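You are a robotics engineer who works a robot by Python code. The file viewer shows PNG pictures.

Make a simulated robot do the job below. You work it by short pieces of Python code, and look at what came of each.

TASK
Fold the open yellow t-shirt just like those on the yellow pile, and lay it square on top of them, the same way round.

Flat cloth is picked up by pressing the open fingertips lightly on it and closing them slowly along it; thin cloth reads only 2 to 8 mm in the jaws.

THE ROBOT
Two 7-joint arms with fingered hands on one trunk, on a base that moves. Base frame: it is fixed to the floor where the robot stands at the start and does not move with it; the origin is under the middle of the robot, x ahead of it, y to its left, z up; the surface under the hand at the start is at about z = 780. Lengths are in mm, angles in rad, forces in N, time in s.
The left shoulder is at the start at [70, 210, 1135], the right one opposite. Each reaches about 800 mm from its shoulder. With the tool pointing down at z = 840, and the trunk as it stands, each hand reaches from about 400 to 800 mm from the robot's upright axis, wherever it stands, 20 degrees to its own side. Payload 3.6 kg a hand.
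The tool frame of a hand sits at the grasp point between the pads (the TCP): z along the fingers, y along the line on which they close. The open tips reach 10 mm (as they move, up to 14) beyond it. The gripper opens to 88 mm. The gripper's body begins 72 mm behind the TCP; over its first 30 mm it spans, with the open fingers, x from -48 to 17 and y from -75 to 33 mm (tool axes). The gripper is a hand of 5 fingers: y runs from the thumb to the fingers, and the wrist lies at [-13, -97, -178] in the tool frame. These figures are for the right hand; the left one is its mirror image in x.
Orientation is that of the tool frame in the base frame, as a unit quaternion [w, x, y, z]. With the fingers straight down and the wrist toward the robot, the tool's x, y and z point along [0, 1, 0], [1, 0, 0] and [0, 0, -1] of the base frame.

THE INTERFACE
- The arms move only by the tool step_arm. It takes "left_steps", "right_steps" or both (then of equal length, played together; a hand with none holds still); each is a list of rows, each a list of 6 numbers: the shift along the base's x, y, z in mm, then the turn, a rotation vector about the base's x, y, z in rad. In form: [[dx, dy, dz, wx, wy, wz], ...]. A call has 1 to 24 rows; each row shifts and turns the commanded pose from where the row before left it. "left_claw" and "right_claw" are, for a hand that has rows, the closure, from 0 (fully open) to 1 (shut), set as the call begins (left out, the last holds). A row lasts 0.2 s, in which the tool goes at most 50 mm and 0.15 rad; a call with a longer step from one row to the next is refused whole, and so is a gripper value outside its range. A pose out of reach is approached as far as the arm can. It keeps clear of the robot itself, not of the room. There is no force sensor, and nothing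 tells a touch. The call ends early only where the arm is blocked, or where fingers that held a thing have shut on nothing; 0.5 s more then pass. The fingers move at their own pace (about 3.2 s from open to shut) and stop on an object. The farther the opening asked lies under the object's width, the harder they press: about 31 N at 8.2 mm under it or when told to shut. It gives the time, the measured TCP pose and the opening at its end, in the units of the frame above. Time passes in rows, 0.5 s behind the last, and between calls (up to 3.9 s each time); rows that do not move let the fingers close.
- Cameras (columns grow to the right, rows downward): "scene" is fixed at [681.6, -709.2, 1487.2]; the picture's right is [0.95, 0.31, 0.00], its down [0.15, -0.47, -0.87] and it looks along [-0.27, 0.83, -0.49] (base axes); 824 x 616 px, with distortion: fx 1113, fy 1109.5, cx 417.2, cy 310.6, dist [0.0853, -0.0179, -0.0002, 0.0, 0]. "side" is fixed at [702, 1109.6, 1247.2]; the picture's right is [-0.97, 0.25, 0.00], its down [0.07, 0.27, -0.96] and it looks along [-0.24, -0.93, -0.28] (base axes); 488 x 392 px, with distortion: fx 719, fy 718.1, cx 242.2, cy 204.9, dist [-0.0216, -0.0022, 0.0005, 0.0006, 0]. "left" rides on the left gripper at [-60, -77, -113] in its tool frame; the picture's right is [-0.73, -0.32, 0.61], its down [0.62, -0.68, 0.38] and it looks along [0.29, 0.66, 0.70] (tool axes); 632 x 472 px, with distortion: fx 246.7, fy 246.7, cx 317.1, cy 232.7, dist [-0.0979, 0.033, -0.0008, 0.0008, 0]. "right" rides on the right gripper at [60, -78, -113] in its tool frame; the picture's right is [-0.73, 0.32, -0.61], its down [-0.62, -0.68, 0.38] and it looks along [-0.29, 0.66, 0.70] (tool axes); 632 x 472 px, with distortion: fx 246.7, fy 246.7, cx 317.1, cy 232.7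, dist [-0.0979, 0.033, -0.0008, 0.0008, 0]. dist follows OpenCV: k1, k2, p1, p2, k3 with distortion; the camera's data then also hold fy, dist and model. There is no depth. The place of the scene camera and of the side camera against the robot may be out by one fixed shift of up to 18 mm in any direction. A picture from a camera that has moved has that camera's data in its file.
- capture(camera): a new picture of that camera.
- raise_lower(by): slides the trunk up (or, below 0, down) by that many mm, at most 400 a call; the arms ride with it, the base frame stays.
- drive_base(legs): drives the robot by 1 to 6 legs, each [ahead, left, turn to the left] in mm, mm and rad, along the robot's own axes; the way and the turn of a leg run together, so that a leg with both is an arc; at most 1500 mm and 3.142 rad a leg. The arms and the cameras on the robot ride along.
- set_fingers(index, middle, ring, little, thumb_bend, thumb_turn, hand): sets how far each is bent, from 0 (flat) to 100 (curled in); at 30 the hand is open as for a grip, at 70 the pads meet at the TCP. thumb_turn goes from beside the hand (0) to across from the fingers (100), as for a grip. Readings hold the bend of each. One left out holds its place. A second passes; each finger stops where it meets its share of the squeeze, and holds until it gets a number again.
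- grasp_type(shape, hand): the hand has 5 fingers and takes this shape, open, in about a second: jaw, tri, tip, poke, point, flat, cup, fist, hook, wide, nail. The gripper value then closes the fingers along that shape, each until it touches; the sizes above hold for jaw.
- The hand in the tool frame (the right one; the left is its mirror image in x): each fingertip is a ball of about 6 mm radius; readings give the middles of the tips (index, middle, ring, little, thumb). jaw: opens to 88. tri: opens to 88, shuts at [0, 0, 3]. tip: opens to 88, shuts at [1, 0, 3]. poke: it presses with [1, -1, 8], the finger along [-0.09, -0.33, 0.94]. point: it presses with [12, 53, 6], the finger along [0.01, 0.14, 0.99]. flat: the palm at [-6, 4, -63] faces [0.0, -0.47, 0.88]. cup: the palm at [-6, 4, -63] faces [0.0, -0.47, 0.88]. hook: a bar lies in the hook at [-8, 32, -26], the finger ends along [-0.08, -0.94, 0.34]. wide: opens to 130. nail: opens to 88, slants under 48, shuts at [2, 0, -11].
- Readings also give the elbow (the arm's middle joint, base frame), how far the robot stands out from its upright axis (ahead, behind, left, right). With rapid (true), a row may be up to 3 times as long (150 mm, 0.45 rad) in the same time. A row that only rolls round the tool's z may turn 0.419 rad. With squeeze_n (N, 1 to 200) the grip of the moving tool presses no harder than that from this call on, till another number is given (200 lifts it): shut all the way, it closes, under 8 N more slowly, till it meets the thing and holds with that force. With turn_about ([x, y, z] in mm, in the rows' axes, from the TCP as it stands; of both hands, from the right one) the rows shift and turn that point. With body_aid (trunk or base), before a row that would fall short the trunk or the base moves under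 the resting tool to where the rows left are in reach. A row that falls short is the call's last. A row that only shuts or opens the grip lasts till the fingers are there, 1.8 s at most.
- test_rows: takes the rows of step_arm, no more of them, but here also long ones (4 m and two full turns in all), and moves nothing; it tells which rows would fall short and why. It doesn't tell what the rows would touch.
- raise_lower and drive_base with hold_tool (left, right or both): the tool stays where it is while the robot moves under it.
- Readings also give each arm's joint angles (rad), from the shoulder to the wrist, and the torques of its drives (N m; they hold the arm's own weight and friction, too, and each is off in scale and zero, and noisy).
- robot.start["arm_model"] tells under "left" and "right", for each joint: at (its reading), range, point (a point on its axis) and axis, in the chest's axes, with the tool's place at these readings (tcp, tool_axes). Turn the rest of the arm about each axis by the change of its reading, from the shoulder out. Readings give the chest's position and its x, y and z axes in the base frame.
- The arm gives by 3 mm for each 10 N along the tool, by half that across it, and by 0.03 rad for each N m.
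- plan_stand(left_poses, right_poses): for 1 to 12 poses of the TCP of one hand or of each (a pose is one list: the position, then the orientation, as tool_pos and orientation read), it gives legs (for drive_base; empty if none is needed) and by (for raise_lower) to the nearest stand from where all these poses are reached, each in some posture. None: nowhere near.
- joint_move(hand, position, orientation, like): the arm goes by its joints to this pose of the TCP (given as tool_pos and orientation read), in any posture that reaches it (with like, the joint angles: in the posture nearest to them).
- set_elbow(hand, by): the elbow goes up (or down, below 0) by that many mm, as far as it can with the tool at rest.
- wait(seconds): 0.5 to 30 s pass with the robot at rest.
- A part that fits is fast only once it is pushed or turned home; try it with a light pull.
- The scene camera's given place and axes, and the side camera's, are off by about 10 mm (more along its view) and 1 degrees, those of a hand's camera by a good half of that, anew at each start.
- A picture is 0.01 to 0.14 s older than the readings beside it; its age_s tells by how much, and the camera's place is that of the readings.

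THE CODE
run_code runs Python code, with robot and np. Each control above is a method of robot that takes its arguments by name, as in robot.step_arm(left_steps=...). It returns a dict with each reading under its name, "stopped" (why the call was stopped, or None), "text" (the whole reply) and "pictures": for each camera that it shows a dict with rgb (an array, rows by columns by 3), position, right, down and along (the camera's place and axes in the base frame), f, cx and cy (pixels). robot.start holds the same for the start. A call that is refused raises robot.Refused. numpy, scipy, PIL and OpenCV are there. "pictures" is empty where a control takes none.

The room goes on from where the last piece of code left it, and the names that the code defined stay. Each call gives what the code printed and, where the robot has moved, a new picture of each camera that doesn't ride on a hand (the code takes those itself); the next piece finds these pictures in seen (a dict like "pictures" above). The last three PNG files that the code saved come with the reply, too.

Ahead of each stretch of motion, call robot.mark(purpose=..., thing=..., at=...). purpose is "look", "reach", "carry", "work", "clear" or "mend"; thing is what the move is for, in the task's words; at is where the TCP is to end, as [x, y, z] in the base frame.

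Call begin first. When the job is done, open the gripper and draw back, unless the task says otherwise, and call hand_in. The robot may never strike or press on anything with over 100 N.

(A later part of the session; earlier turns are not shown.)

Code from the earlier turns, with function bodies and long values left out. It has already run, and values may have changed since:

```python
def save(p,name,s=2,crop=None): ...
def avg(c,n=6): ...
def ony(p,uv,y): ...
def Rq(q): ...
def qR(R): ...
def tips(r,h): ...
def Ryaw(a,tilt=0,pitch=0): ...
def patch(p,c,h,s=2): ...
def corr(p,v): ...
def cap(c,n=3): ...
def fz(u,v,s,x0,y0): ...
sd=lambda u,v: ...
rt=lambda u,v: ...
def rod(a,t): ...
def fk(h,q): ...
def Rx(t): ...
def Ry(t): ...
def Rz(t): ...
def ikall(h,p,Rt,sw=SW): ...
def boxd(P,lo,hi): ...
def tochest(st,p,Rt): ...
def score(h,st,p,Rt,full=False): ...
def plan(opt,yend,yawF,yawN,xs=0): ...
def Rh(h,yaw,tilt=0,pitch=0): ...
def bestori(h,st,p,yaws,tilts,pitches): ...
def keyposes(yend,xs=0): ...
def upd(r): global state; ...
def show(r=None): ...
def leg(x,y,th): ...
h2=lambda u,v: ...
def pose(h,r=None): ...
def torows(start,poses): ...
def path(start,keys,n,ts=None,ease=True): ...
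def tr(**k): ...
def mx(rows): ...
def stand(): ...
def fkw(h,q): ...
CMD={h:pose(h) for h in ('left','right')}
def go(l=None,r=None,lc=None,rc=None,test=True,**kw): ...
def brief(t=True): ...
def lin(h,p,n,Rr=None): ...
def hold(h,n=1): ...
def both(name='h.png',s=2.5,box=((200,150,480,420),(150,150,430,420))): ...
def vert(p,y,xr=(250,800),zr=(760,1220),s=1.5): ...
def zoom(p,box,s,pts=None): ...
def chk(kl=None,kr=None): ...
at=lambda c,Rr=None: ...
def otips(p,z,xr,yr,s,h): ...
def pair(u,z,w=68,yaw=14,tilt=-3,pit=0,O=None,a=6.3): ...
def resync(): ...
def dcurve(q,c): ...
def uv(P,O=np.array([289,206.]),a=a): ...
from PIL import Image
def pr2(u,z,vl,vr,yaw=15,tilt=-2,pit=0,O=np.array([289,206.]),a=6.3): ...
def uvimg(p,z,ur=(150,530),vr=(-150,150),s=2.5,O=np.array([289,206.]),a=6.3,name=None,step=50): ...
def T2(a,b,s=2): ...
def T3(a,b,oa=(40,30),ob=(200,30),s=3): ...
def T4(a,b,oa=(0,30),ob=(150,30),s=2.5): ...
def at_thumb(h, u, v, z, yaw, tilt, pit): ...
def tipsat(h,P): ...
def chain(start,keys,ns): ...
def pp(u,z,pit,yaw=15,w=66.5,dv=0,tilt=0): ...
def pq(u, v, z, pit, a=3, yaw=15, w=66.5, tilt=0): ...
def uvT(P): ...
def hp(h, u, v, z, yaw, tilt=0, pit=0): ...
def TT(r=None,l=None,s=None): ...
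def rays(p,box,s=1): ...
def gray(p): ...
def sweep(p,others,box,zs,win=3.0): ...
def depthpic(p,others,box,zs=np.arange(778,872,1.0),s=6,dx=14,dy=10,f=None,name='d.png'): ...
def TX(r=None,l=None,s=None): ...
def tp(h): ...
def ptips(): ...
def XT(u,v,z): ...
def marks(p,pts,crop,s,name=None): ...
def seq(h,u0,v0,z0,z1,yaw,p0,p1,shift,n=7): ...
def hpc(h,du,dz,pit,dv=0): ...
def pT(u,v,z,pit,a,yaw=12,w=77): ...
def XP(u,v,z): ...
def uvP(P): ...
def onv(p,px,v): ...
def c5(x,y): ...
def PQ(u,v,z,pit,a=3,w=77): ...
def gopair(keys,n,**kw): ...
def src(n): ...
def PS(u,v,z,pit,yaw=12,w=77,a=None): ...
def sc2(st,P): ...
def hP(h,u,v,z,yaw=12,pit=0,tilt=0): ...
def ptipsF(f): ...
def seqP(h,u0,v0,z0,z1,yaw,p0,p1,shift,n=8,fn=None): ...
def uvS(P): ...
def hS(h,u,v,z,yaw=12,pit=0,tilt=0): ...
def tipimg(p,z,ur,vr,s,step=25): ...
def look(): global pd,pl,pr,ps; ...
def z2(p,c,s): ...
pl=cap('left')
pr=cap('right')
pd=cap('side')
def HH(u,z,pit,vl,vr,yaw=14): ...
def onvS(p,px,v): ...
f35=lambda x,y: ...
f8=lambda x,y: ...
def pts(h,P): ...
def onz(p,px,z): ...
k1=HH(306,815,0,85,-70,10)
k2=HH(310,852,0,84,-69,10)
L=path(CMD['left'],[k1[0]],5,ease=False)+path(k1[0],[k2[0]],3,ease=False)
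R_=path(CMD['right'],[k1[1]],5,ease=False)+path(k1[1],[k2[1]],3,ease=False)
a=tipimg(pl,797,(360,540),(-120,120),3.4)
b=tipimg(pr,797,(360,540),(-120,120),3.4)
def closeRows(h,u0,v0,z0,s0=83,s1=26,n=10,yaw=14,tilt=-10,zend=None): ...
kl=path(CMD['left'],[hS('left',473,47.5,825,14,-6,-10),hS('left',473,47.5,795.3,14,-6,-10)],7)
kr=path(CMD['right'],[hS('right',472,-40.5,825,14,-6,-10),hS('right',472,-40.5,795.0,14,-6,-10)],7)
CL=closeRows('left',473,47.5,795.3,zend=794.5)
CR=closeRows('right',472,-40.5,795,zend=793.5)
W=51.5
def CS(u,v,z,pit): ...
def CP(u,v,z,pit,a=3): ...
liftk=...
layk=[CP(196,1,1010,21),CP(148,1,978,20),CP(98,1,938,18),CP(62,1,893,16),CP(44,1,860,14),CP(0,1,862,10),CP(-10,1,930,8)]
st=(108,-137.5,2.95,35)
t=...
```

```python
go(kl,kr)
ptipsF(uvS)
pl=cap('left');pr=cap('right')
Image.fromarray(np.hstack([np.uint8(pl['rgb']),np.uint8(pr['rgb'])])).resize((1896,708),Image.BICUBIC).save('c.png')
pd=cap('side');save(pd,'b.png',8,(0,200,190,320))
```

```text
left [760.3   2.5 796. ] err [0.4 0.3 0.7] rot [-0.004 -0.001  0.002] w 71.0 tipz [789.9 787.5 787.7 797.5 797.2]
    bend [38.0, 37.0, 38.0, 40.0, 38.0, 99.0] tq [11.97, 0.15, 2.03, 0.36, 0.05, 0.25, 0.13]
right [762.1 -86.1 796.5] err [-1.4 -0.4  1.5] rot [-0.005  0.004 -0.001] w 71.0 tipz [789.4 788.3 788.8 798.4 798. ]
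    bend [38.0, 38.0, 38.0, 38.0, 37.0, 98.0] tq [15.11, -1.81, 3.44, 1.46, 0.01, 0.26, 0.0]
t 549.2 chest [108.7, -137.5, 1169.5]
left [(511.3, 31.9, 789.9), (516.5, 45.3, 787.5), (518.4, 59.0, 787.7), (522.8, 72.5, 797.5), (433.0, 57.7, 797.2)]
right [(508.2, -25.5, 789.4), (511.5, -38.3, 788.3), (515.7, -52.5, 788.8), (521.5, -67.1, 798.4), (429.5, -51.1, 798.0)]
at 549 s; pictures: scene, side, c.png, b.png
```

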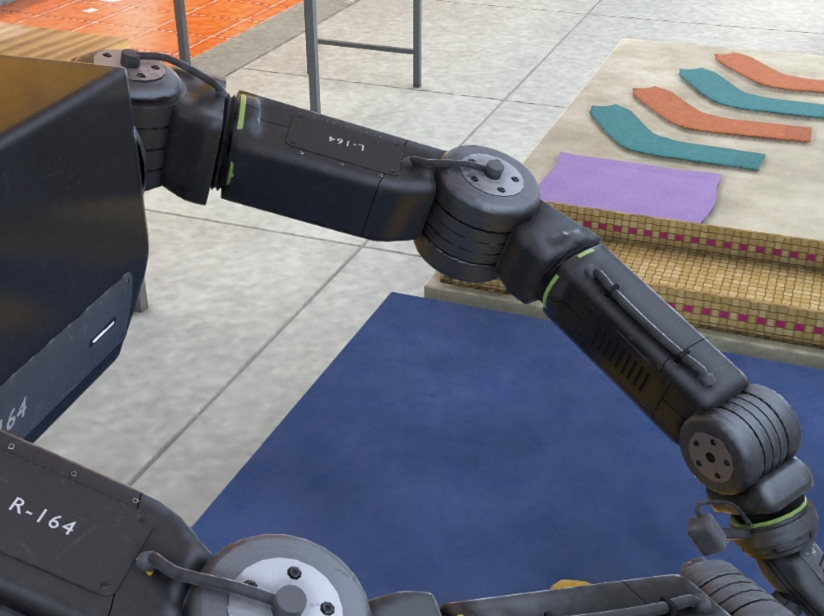

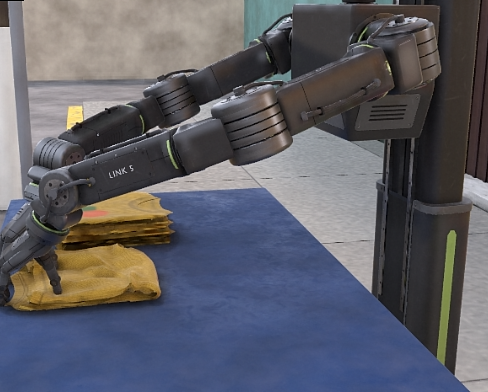

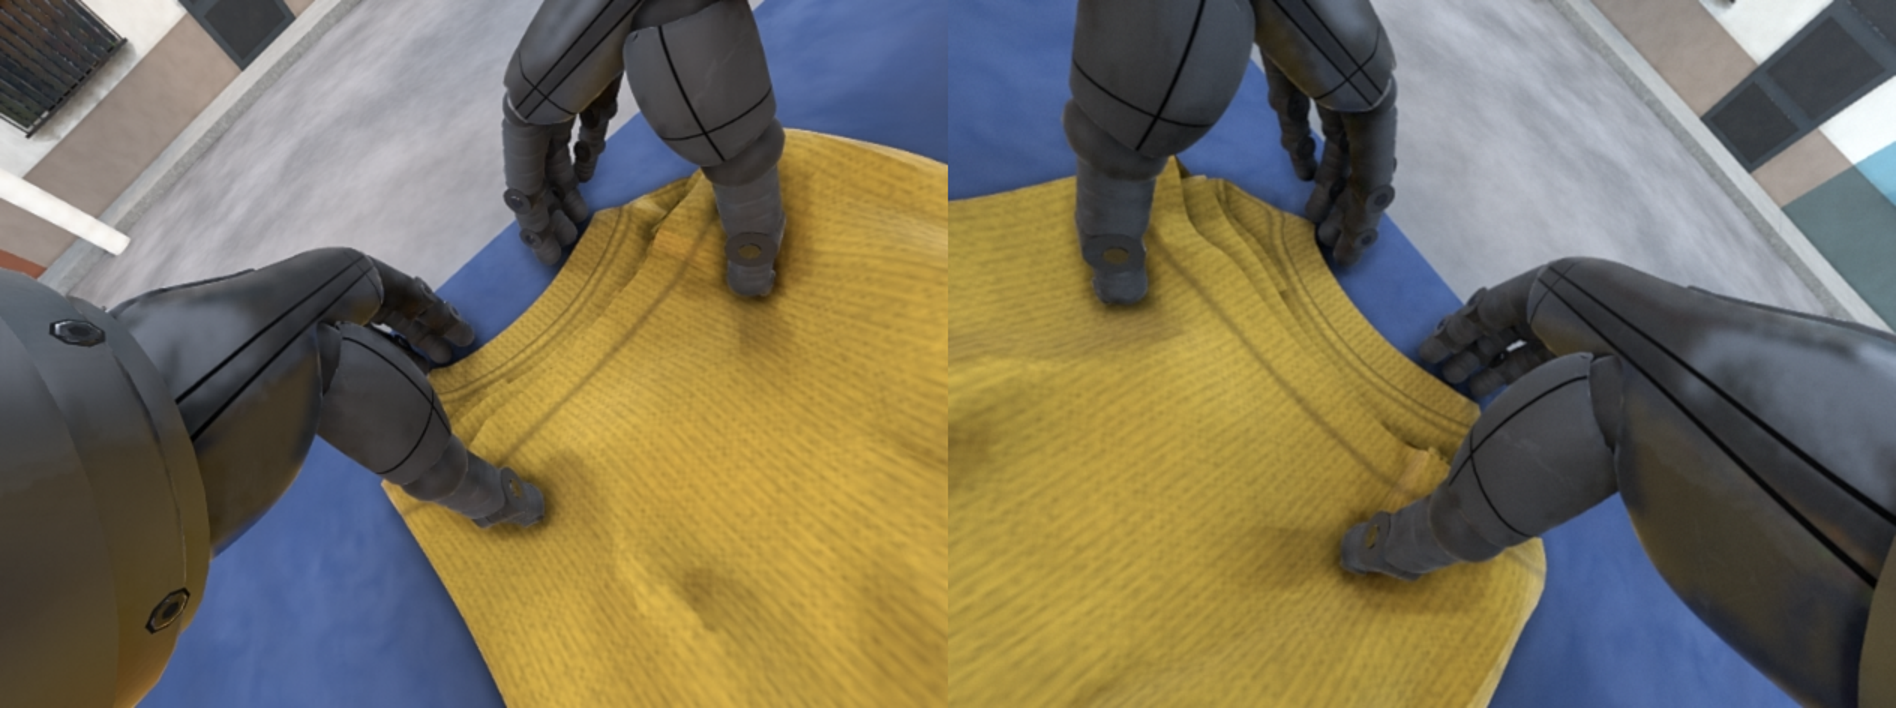

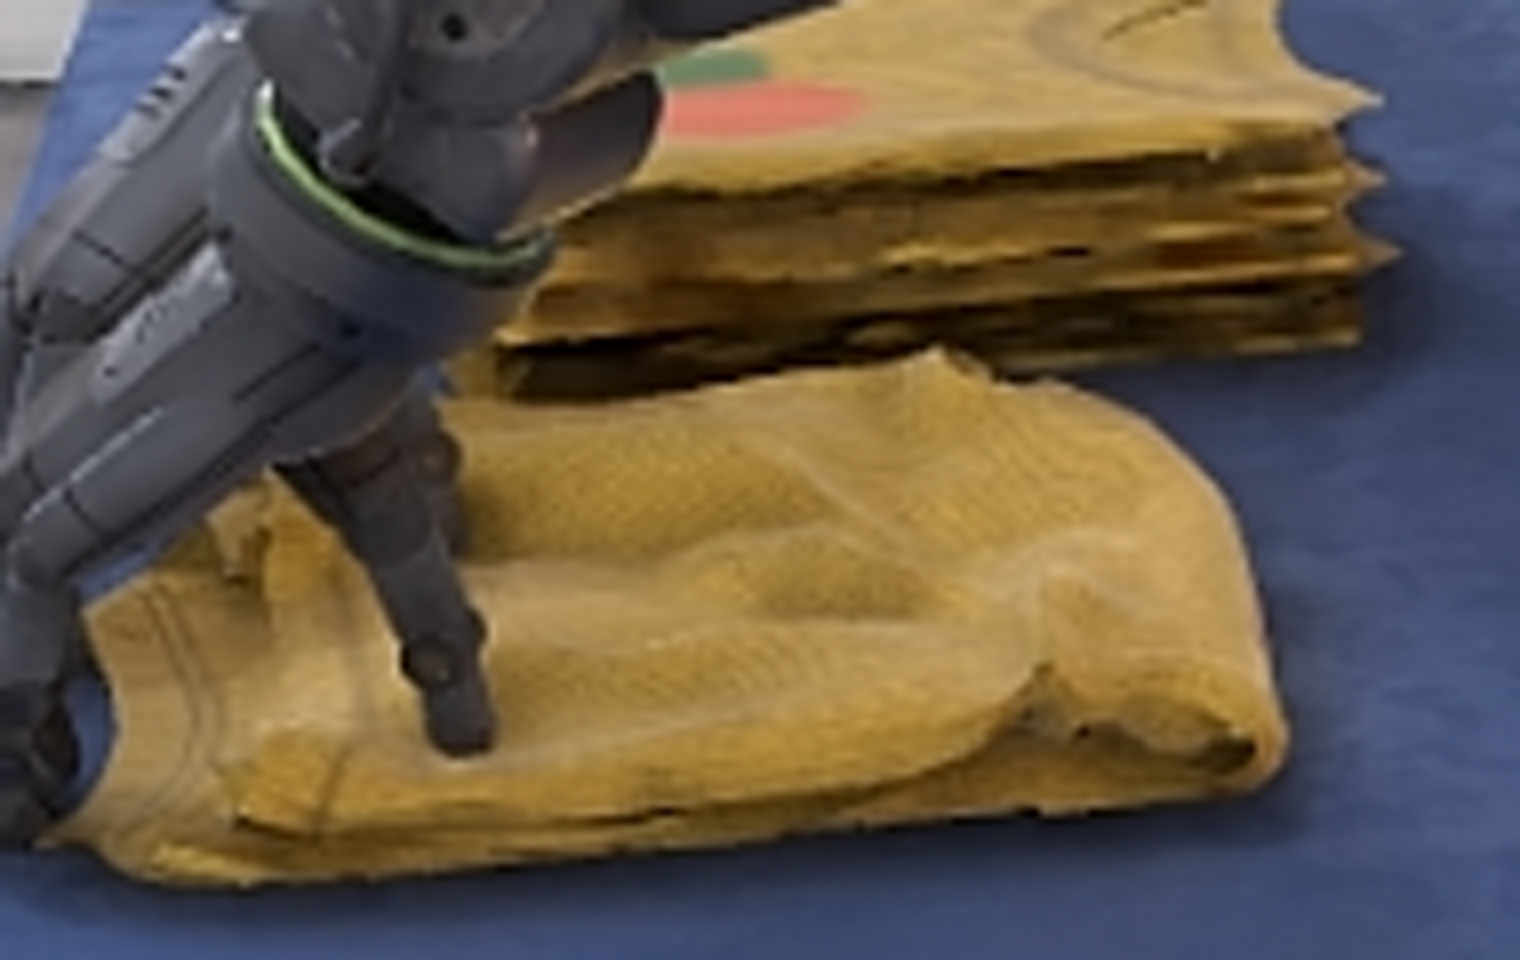

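```python
import inspect
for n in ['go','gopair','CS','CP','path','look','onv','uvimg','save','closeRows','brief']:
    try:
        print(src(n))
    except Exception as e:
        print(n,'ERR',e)
print(CMD)
print(CL); print(CR)
look()
```

```text
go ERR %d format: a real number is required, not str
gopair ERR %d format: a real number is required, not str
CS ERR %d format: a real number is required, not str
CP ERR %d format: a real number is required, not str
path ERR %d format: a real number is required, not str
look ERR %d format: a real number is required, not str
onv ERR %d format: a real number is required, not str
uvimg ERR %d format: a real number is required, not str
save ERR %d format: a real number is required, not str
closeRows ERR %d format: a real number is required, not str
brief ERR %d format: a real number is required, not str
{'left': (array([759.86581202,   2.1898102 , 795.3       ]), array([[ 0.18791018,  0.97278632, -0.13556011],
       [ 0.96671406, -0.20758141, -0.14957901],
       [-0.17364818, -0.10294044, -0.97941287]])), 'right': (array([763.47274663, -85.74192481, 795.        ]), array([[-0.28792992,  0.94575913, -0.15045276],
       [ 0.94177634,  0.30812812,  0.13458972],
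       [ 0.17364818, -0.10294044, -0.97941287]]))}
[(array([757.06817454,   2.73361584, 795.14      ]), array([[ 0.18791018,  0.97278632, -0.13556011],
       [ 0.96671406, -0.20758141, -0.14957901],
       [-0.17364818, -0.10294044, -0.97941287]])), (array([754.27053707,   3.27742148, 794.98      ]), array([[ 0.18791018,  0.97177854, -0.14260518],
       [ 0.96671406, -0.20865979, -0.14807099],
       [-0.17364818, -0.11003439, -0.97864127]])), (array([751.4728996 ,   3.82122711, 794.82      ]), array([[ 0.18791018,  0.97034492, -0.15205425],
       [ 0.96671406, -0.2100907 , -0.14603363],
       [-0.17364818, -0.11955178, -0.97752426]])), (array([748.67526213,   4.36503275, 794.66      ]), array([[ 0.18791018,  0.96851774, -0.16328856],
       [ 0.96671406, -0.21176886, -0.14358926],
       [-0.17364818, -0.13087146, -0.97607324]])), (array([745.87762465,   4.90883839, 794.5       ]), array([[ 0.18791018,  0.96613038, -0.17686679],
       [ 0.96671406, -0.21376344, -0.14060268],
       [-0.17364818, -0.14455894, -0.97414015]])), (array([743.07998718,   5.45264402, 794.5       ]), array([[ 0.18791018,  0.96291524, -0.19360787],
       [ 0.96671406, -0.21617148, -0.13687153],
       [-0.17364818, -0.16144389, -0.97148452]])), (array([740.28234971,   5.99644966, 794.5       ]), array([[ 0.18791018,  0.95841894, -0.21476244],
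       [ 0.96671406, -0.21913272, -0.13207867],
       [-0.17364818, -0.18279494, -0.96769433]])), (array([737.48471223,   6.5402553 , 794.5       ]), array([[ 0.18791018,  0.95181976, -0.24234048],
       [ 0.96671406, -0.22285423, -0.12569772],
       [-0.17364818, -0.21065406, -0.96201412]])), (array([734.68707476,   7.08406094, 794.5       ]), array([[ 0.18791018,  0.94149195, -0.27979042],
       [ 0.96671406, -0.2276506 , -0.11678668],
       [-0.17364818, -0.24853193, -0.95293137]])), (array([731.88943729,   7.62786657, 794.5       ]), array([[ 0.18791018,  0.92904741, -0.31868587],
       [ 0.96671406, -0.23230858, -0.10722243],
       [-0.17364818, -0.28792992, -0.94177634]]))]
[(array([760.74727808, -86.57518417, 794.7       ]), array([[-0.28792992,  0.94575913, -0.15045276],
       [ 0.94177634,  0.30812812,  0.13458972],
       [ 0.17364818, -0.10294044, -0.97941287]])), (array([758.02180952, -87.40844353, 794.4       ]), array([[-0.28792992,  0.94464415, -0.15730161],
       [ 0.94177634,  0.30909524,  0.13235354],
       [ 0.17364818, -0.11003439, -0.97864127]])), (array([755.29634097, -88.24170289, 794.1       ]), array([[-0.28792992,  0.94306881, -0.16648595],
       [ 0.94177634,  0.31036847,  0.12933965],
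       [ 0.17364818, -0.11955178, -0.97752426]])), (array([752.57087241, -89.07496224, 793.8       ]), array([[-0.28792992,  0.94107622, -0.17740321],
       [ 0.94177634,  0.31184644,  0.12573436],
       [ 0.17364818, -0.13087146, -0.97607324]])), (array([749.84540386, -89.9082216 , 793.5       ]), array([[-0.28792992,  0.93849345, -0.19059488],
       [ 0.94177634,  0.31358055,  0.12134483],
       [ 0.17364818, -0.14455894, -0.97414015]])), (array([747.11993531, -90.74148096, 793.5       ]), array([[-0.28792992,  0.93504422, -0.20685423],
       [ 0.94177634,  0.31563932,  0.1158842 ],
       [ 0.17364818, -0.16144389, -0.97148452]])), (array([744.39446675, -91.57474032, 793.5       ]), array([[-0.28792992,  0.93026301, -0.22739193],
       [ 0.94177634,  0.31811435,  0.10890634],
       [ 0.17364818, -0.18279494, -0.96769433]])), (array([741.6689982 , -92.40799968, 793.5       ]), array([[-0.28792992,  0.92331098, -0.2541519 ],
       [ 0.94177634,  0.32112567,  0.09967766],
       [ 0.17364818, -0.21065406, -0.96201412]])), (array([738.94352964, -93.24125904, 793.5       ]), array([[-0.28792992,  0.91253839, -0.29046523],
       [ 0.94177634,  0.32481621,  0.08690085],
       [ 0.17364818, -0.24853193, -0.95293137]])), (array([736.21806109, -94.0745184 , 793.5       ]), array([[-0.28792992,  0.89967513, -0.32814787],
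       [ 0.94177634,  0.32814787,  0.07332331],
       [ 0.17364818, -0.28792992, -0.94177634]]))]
at 549 s; pictures: a.png, b.png, c.png
```

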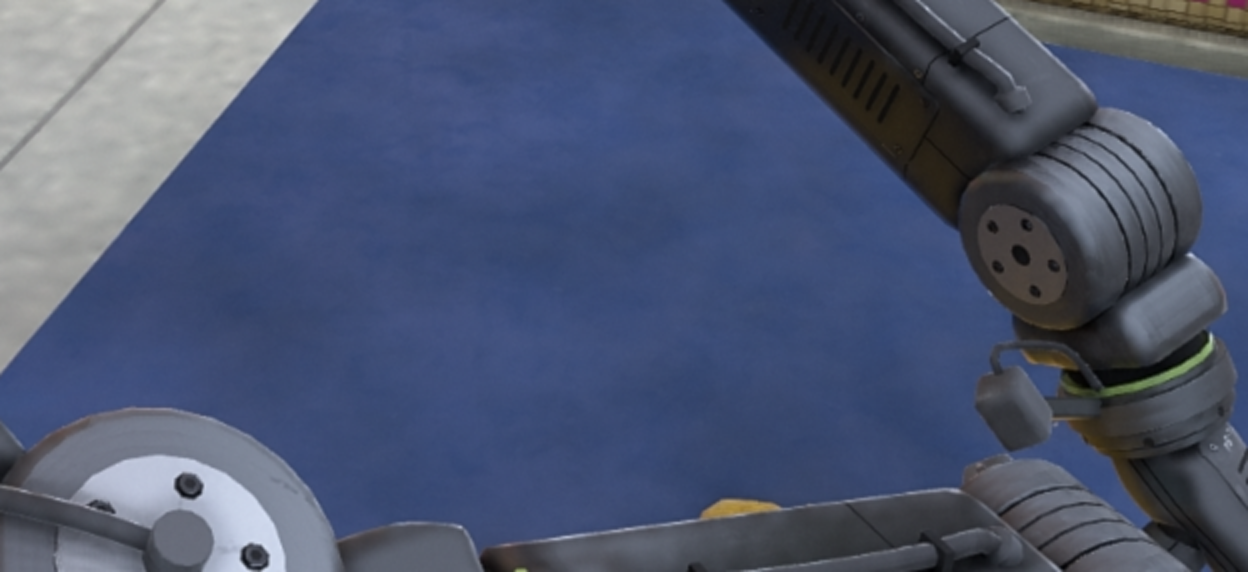

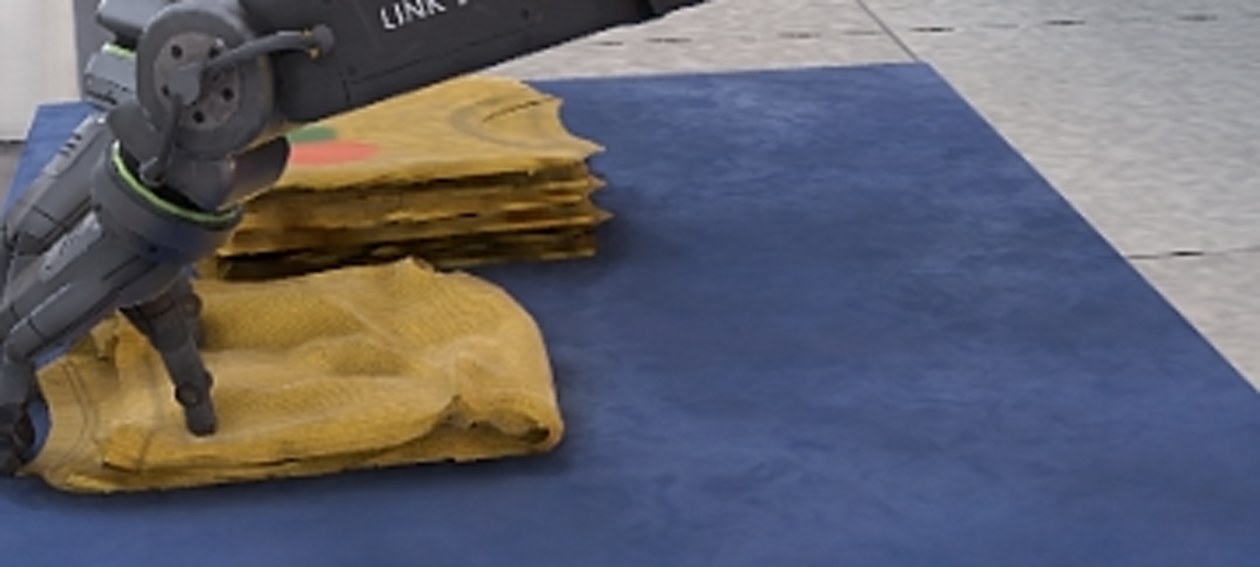

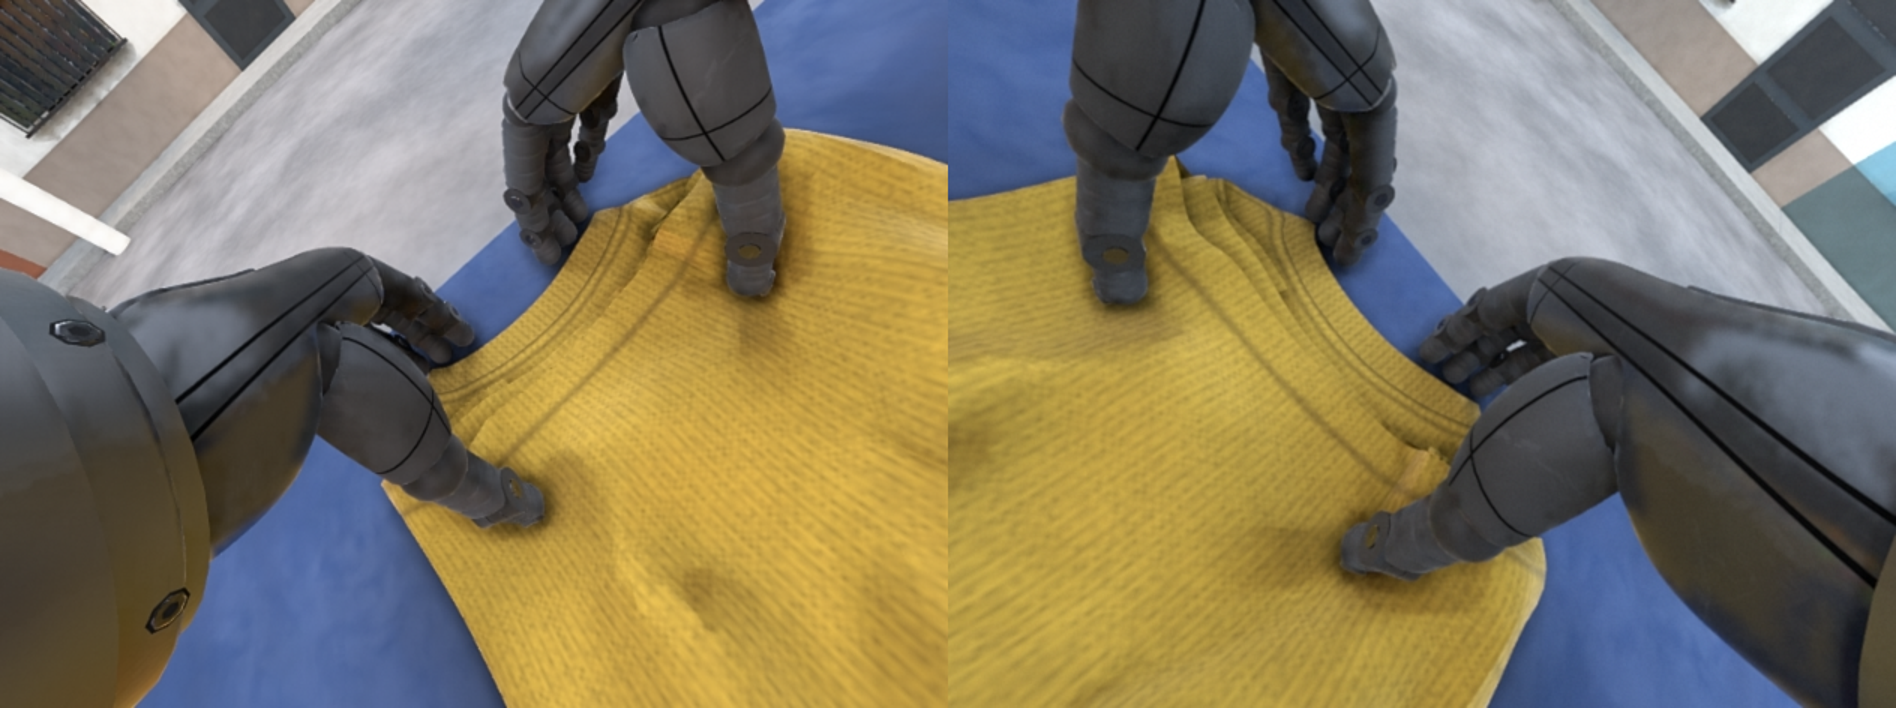

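```python
brief(False); ptipsF(uvS)
```

```text
left [760.3   2.5 796. ] err [0.4 0.3 0.7] rot [-0.004 -0.001  0.002] w 71.0 tipz [789.9 787.5 787.7 797.5 797.2]
right [762.1 -86.1 796.5] err [-1.4 -0.4  1.5] rot [-0.005  0.004 -0.001] w 71.0 tipz [789.4 788.3 788.8 798.4 798. ]
t 549.2 chest [108.7, -137.5, 1169.5]
left [(511.3, 31.9, 789.9), (516.5, 45.3, 787.5), (518.4, 59.0, 787.7), (522.8, 72.5, 797.5), (433.0, 57.7, 797.2)]
right [(508.2, -25.5, 789.4), (511.5, -38.3, 788.3), (515.7, -52.5, 788.8), (521.5, -67.1, 798.4), (429.5, -51.1, 798.0)]
at 549 s; pictures: none, as the robot has not moved
```

```python
robot.mark(purpose='reach',thing='folded yellow t-shirt (collar end)',at=[float(x) for x in (CL[-1][0]+CR[-1][0])/2])
go(CL+[CL[-1]]*2, CR+[CR[-1]]*2, lc=1, rc=1)
ptipsF(uvS)
look()
```

```text
left [735.7   6.2 801.1] err [ 3.8 -1.4  6.6] rot [-0.004 -0.024  0.   ] w 15.8 tipz [796.9 787.4 796.2 804.3 801. ]
    bend [67.0, 37.0, 71.0, 72.0, 67.0, 100.0] tq [4.63, 0.49, -1.66, 0.77, 0.29, -3.03, 0.02]
right [739.3 -93.7 802.1] err [3.1 0.4 8.6] rot [ 0.006 -0.029 -0.003] w 19.5 tipz [800.6 786.9 796.8 804.7 803.3]
    bend [70.0, 31.0, 71.0, 71.0, 66.0, 100.0] tq [3.67, -0.98, -1.4, 0.31, 0.62, -2.68, -0.06]
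t 552.3 chest [106.3, -138.2, 1168.6]
left [(450.7, 45.5, 796.9), (490.6, 49.5, 787.4), (454.7, 75.2, 796.2), (460.2, 87.8, 804.3), (435.0, 56.8, 801.0)]
right [(447.1, -40.4, 800.6), (495.7, -40.9, 786.9), (454.0, -69.1, 796.8), (464.5, -81.0, 804.7), (433.0, -50.5, 803.3)]
at 554 s; pictures: scene, side, a.png, b.png, c.png
```

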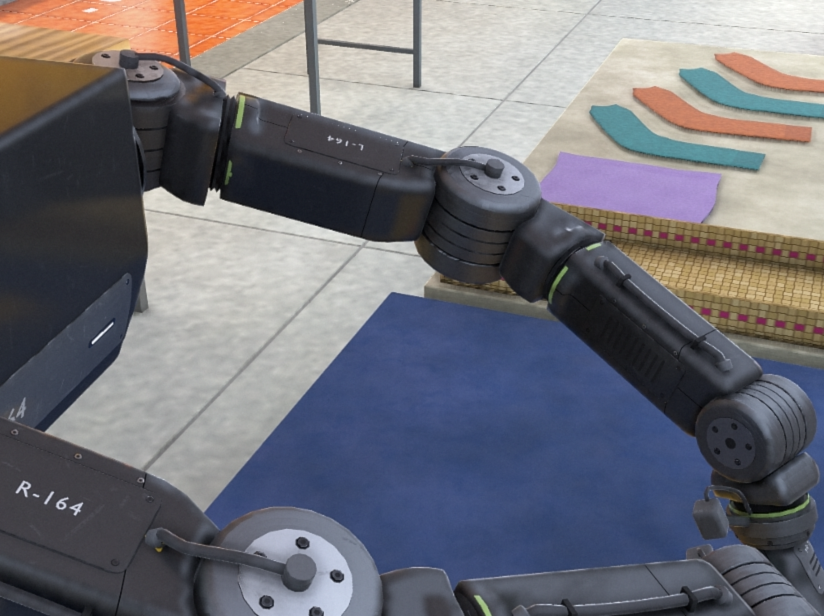

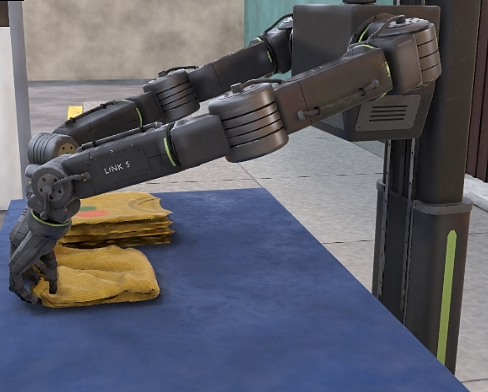

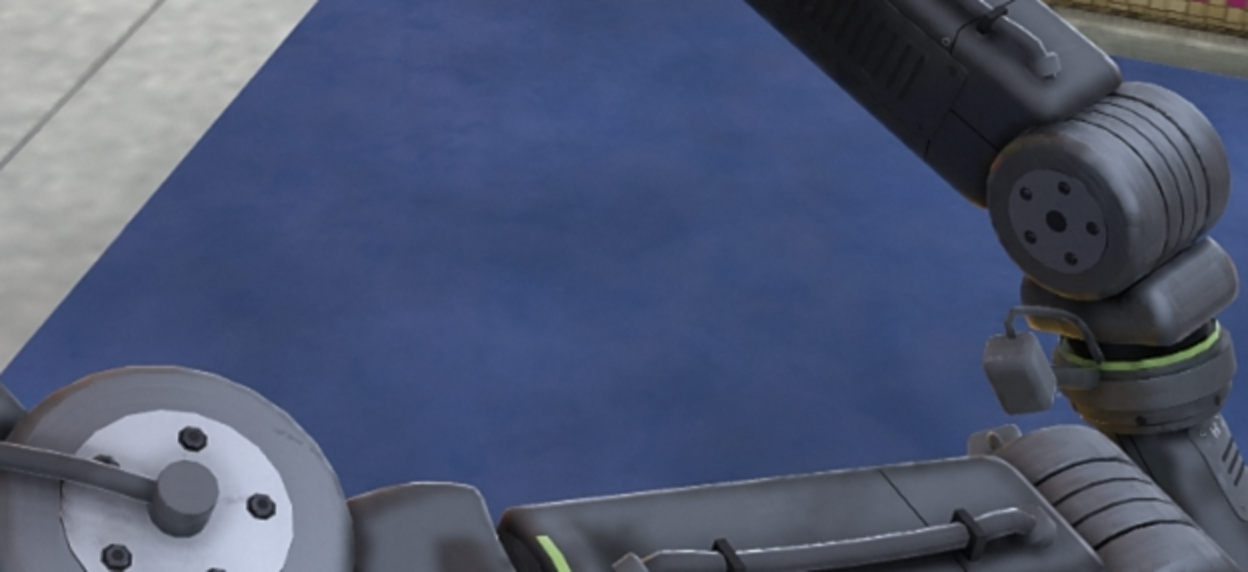

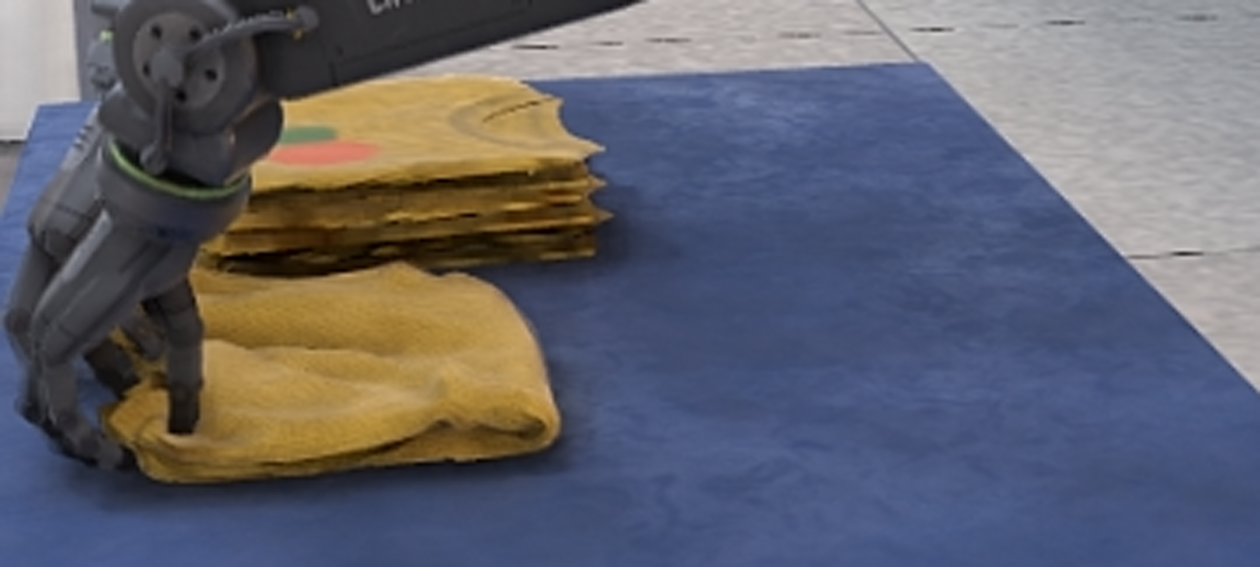

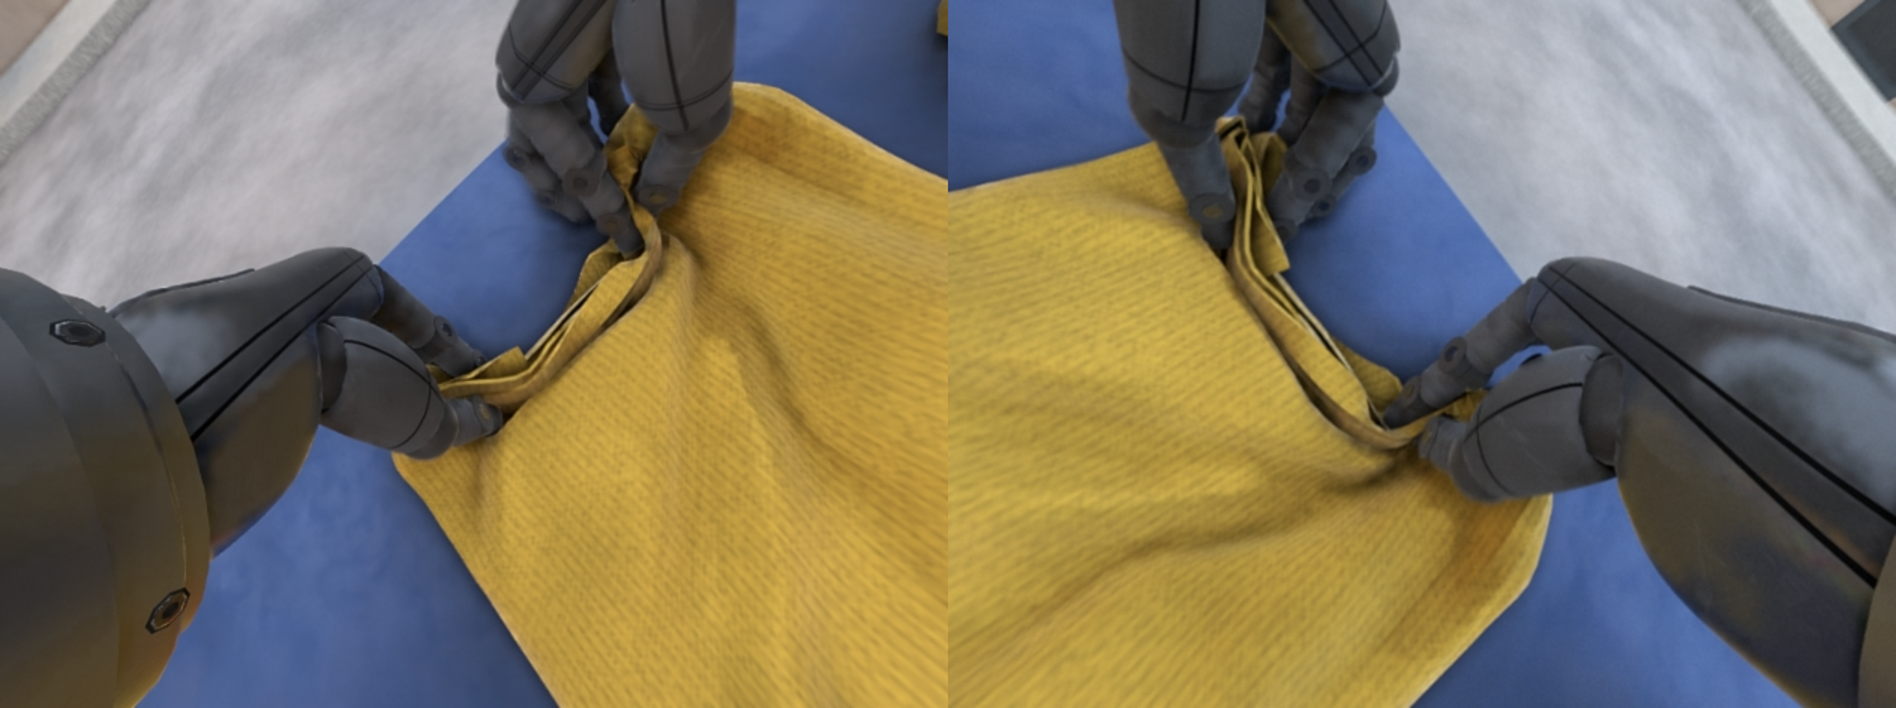

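```python
a=z2(pl,(320,50,500,220),5); b=z2(pr,(130,50,310,220),5)
Image.fromarray(np.hstack([a,b])).save('a.png')
a=z2(pl,(240,170,420,340),5); b=z2(pr,(220,170,400,340),5)
Image.fromarray(np.hstack([a,b])).save('b.png')
Image.fromarray(z2(pd,(0,230,110,320),10)).save('c.png')
```

```text
at 554 s; pictures: a.png, b.png, c.png
```

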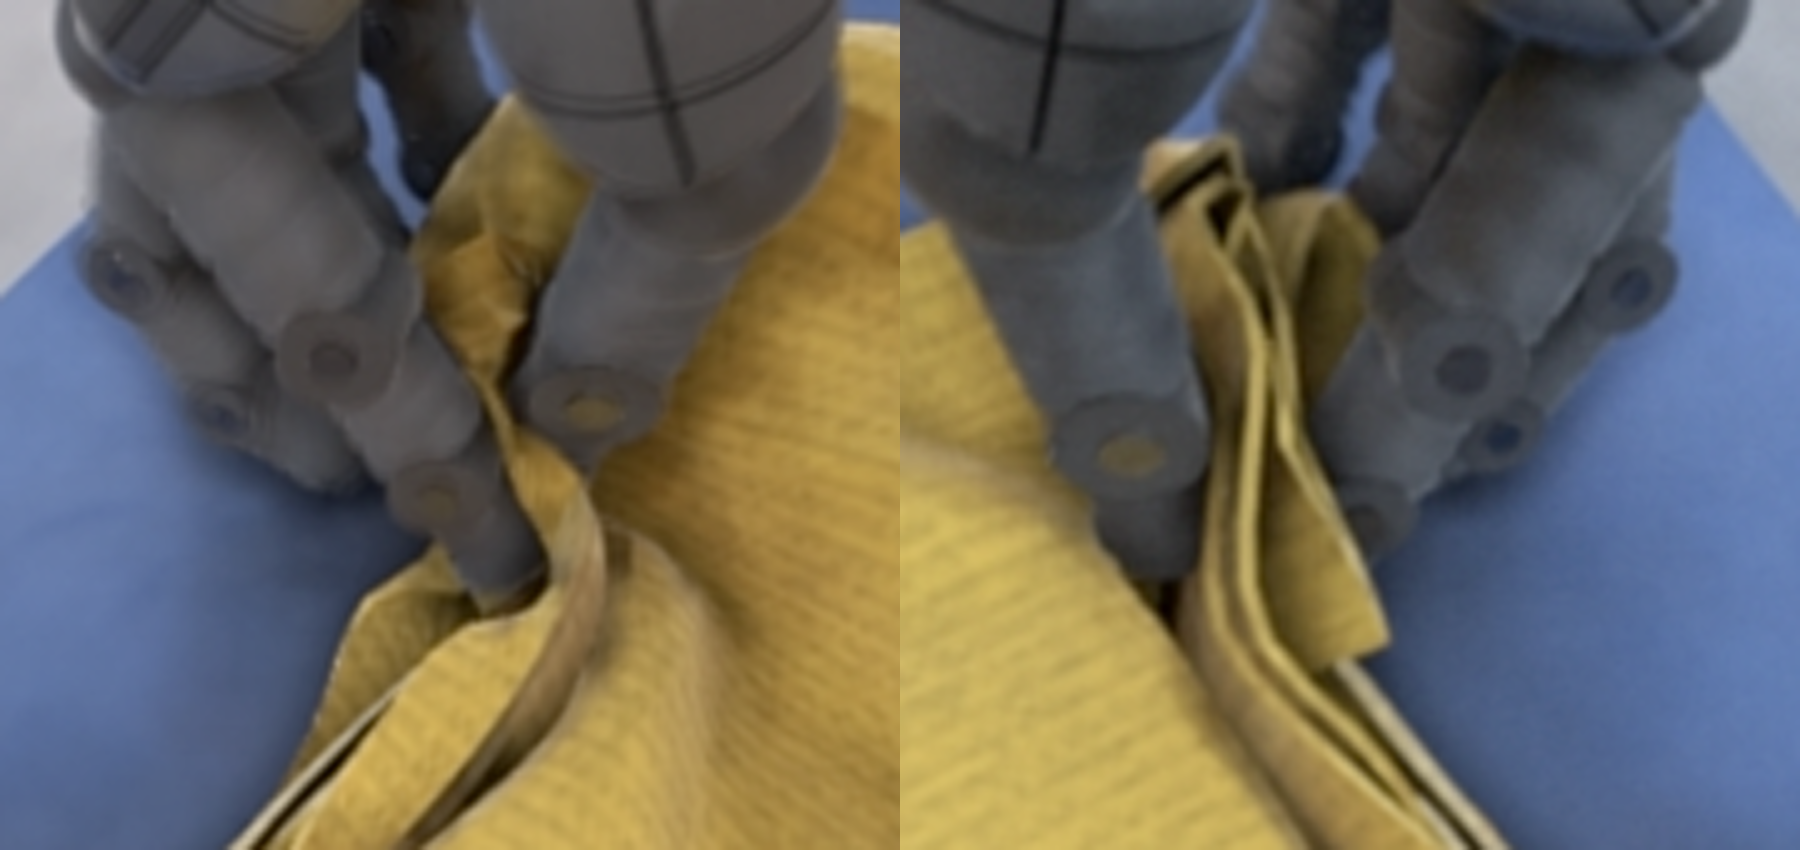

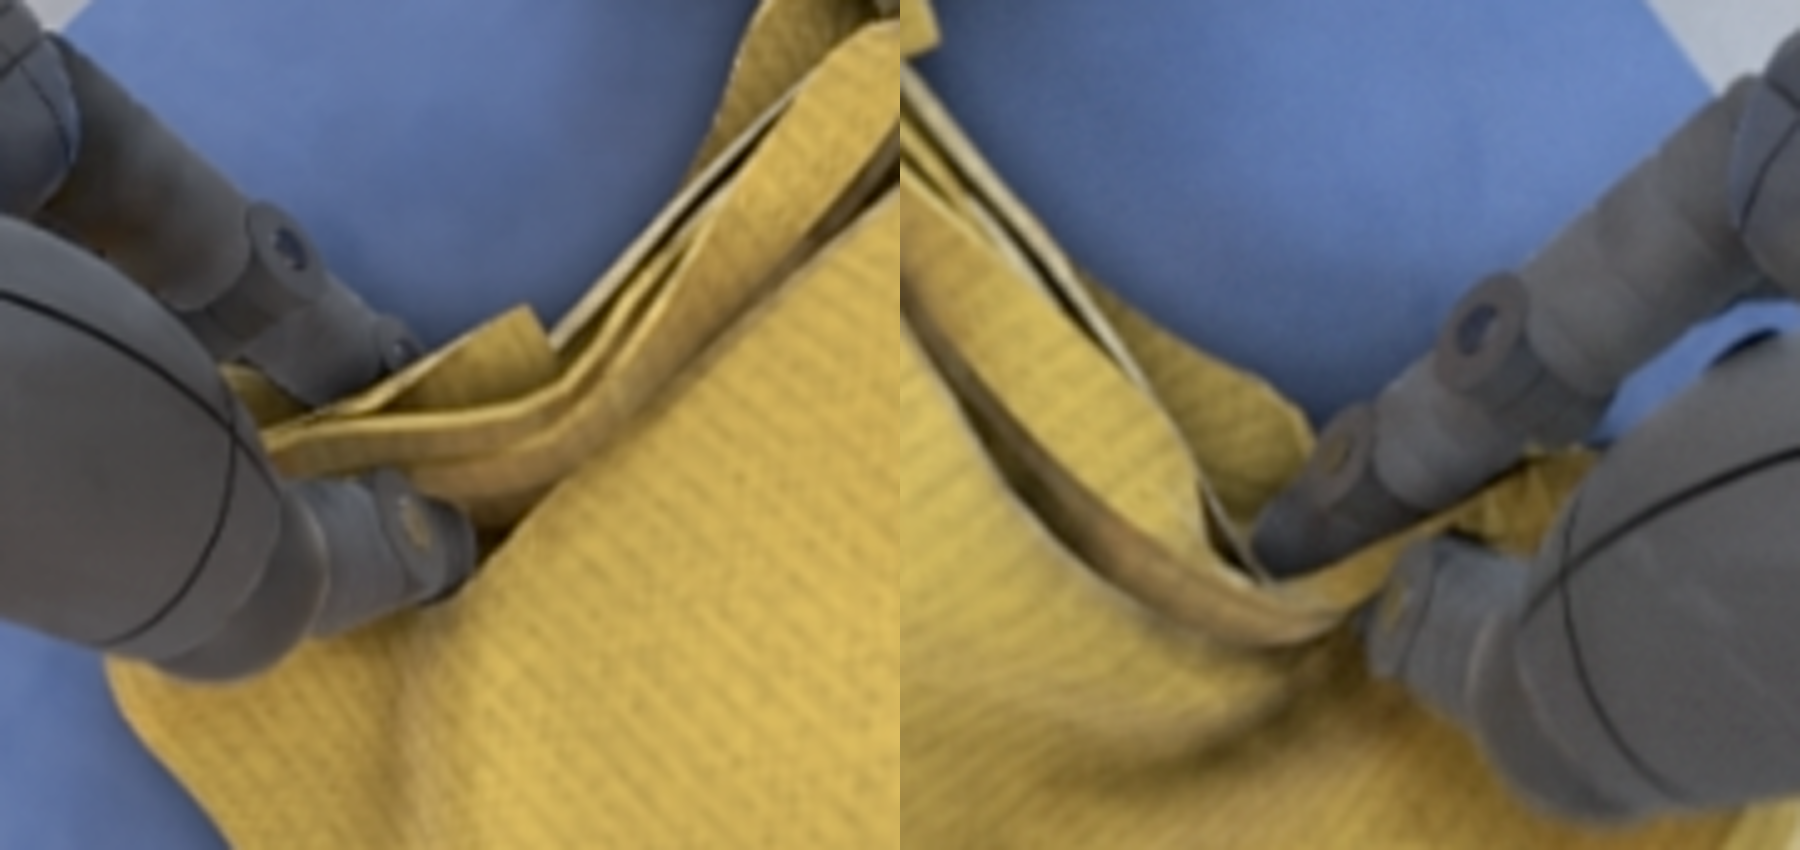

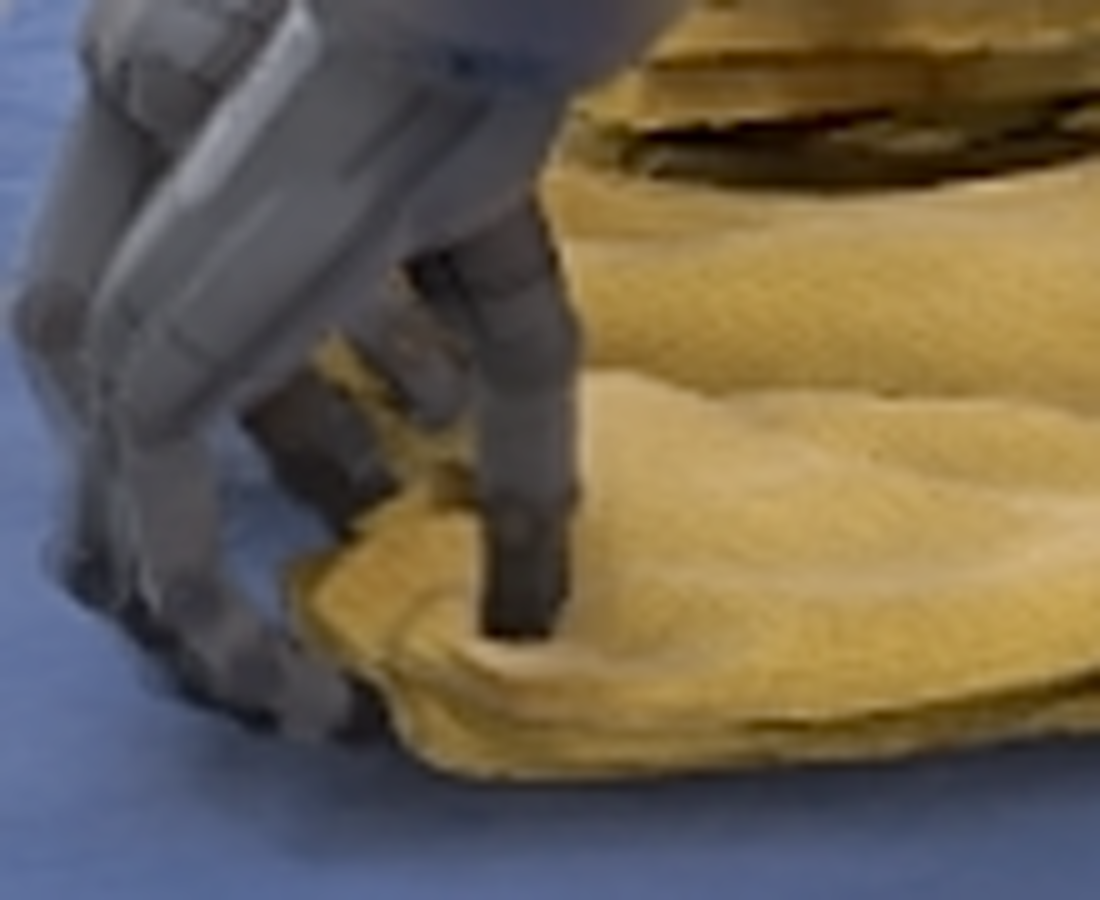

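```python
def uvz(h):
    p=CMD[h][0]; u,v=uvS(p); return float(u),float(v),float(p[2])
print(uvz('left'),uvz('right'))
ul,vl,_=uvz('left'); ur_,vr_,_=uvz('right')
robot.mark(purpose='reach',thing='folded yellow t-shirt (collar end)',at=[float(x) for x in (CL[-1][0]+CR[-1][0])/2+[0,0,3]])
kl=path(CMD['left'],[hS('left',ul+1,vl,797.5,14,-8,-10)],4,ease=False)
kr=path(CMD['right'],[hS('right',ur_+1,vr_,797.0,14,-8,-10)],4,ease=False)
go(kl+[kl[-1]]*5,kr+[kr[-1]]*5)
ptipsF(uvS)
look()
a=z2(pl,(320,50,500,220),5); b=z2(pr,(130,50,310,220),5)
Image.fromarray(np.hstack([a,b])).save('a.png')
```

```text
(445.34657180113413, 54.39477402459052, 794.5) (444.346571801134, -47.39477402459053, 793.5)
left [732.5   6.5 799.2] err [-0.4 -1.2  1.7] rot [-0.002  0.008 -0.001] w 5.0 tipz [794.2 792.2 792.1 801.1 797.7]
    bend [62.0, 56.0, 64.0, 68.0, 70.0, 100.0] tq [11.52, 0.95, 1.85, -0.19, -0.27, 0.34, 0.01]
right [734.8 -92.6 798.6] err [-2.4  1.4  1.6] rot [-0.001  0.015  0.004] w 4.2 tipz [795.2 790.5 791.8 800.1 799.6]
    bend [70.0, 53.0, 62.0, 68.0, 72.0, 100.0] tq [14.55, 1.6, 3.43, 0.43, -0.38, -0.24, -0.16]
t 556.0 chest [107.7, -137.3, 1168.7]
left [(450.6, 43.3, 794.2), (469.4, 55.0, 792.2), (462.4, 72.3, 792.1), (466.8, 86.2, 801.1), (441.3, 54.9, 797.7)]
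right [(442.8, -37.2, 795.2), (469.0, -47.8, 790.5), (462.7, -63.8, 791.8), (463.5, -79.0, 800.1), (449.7, -50.4, 799.6)]
at 556 s; pictures: scene, side, b.png, c.png, a.png
```

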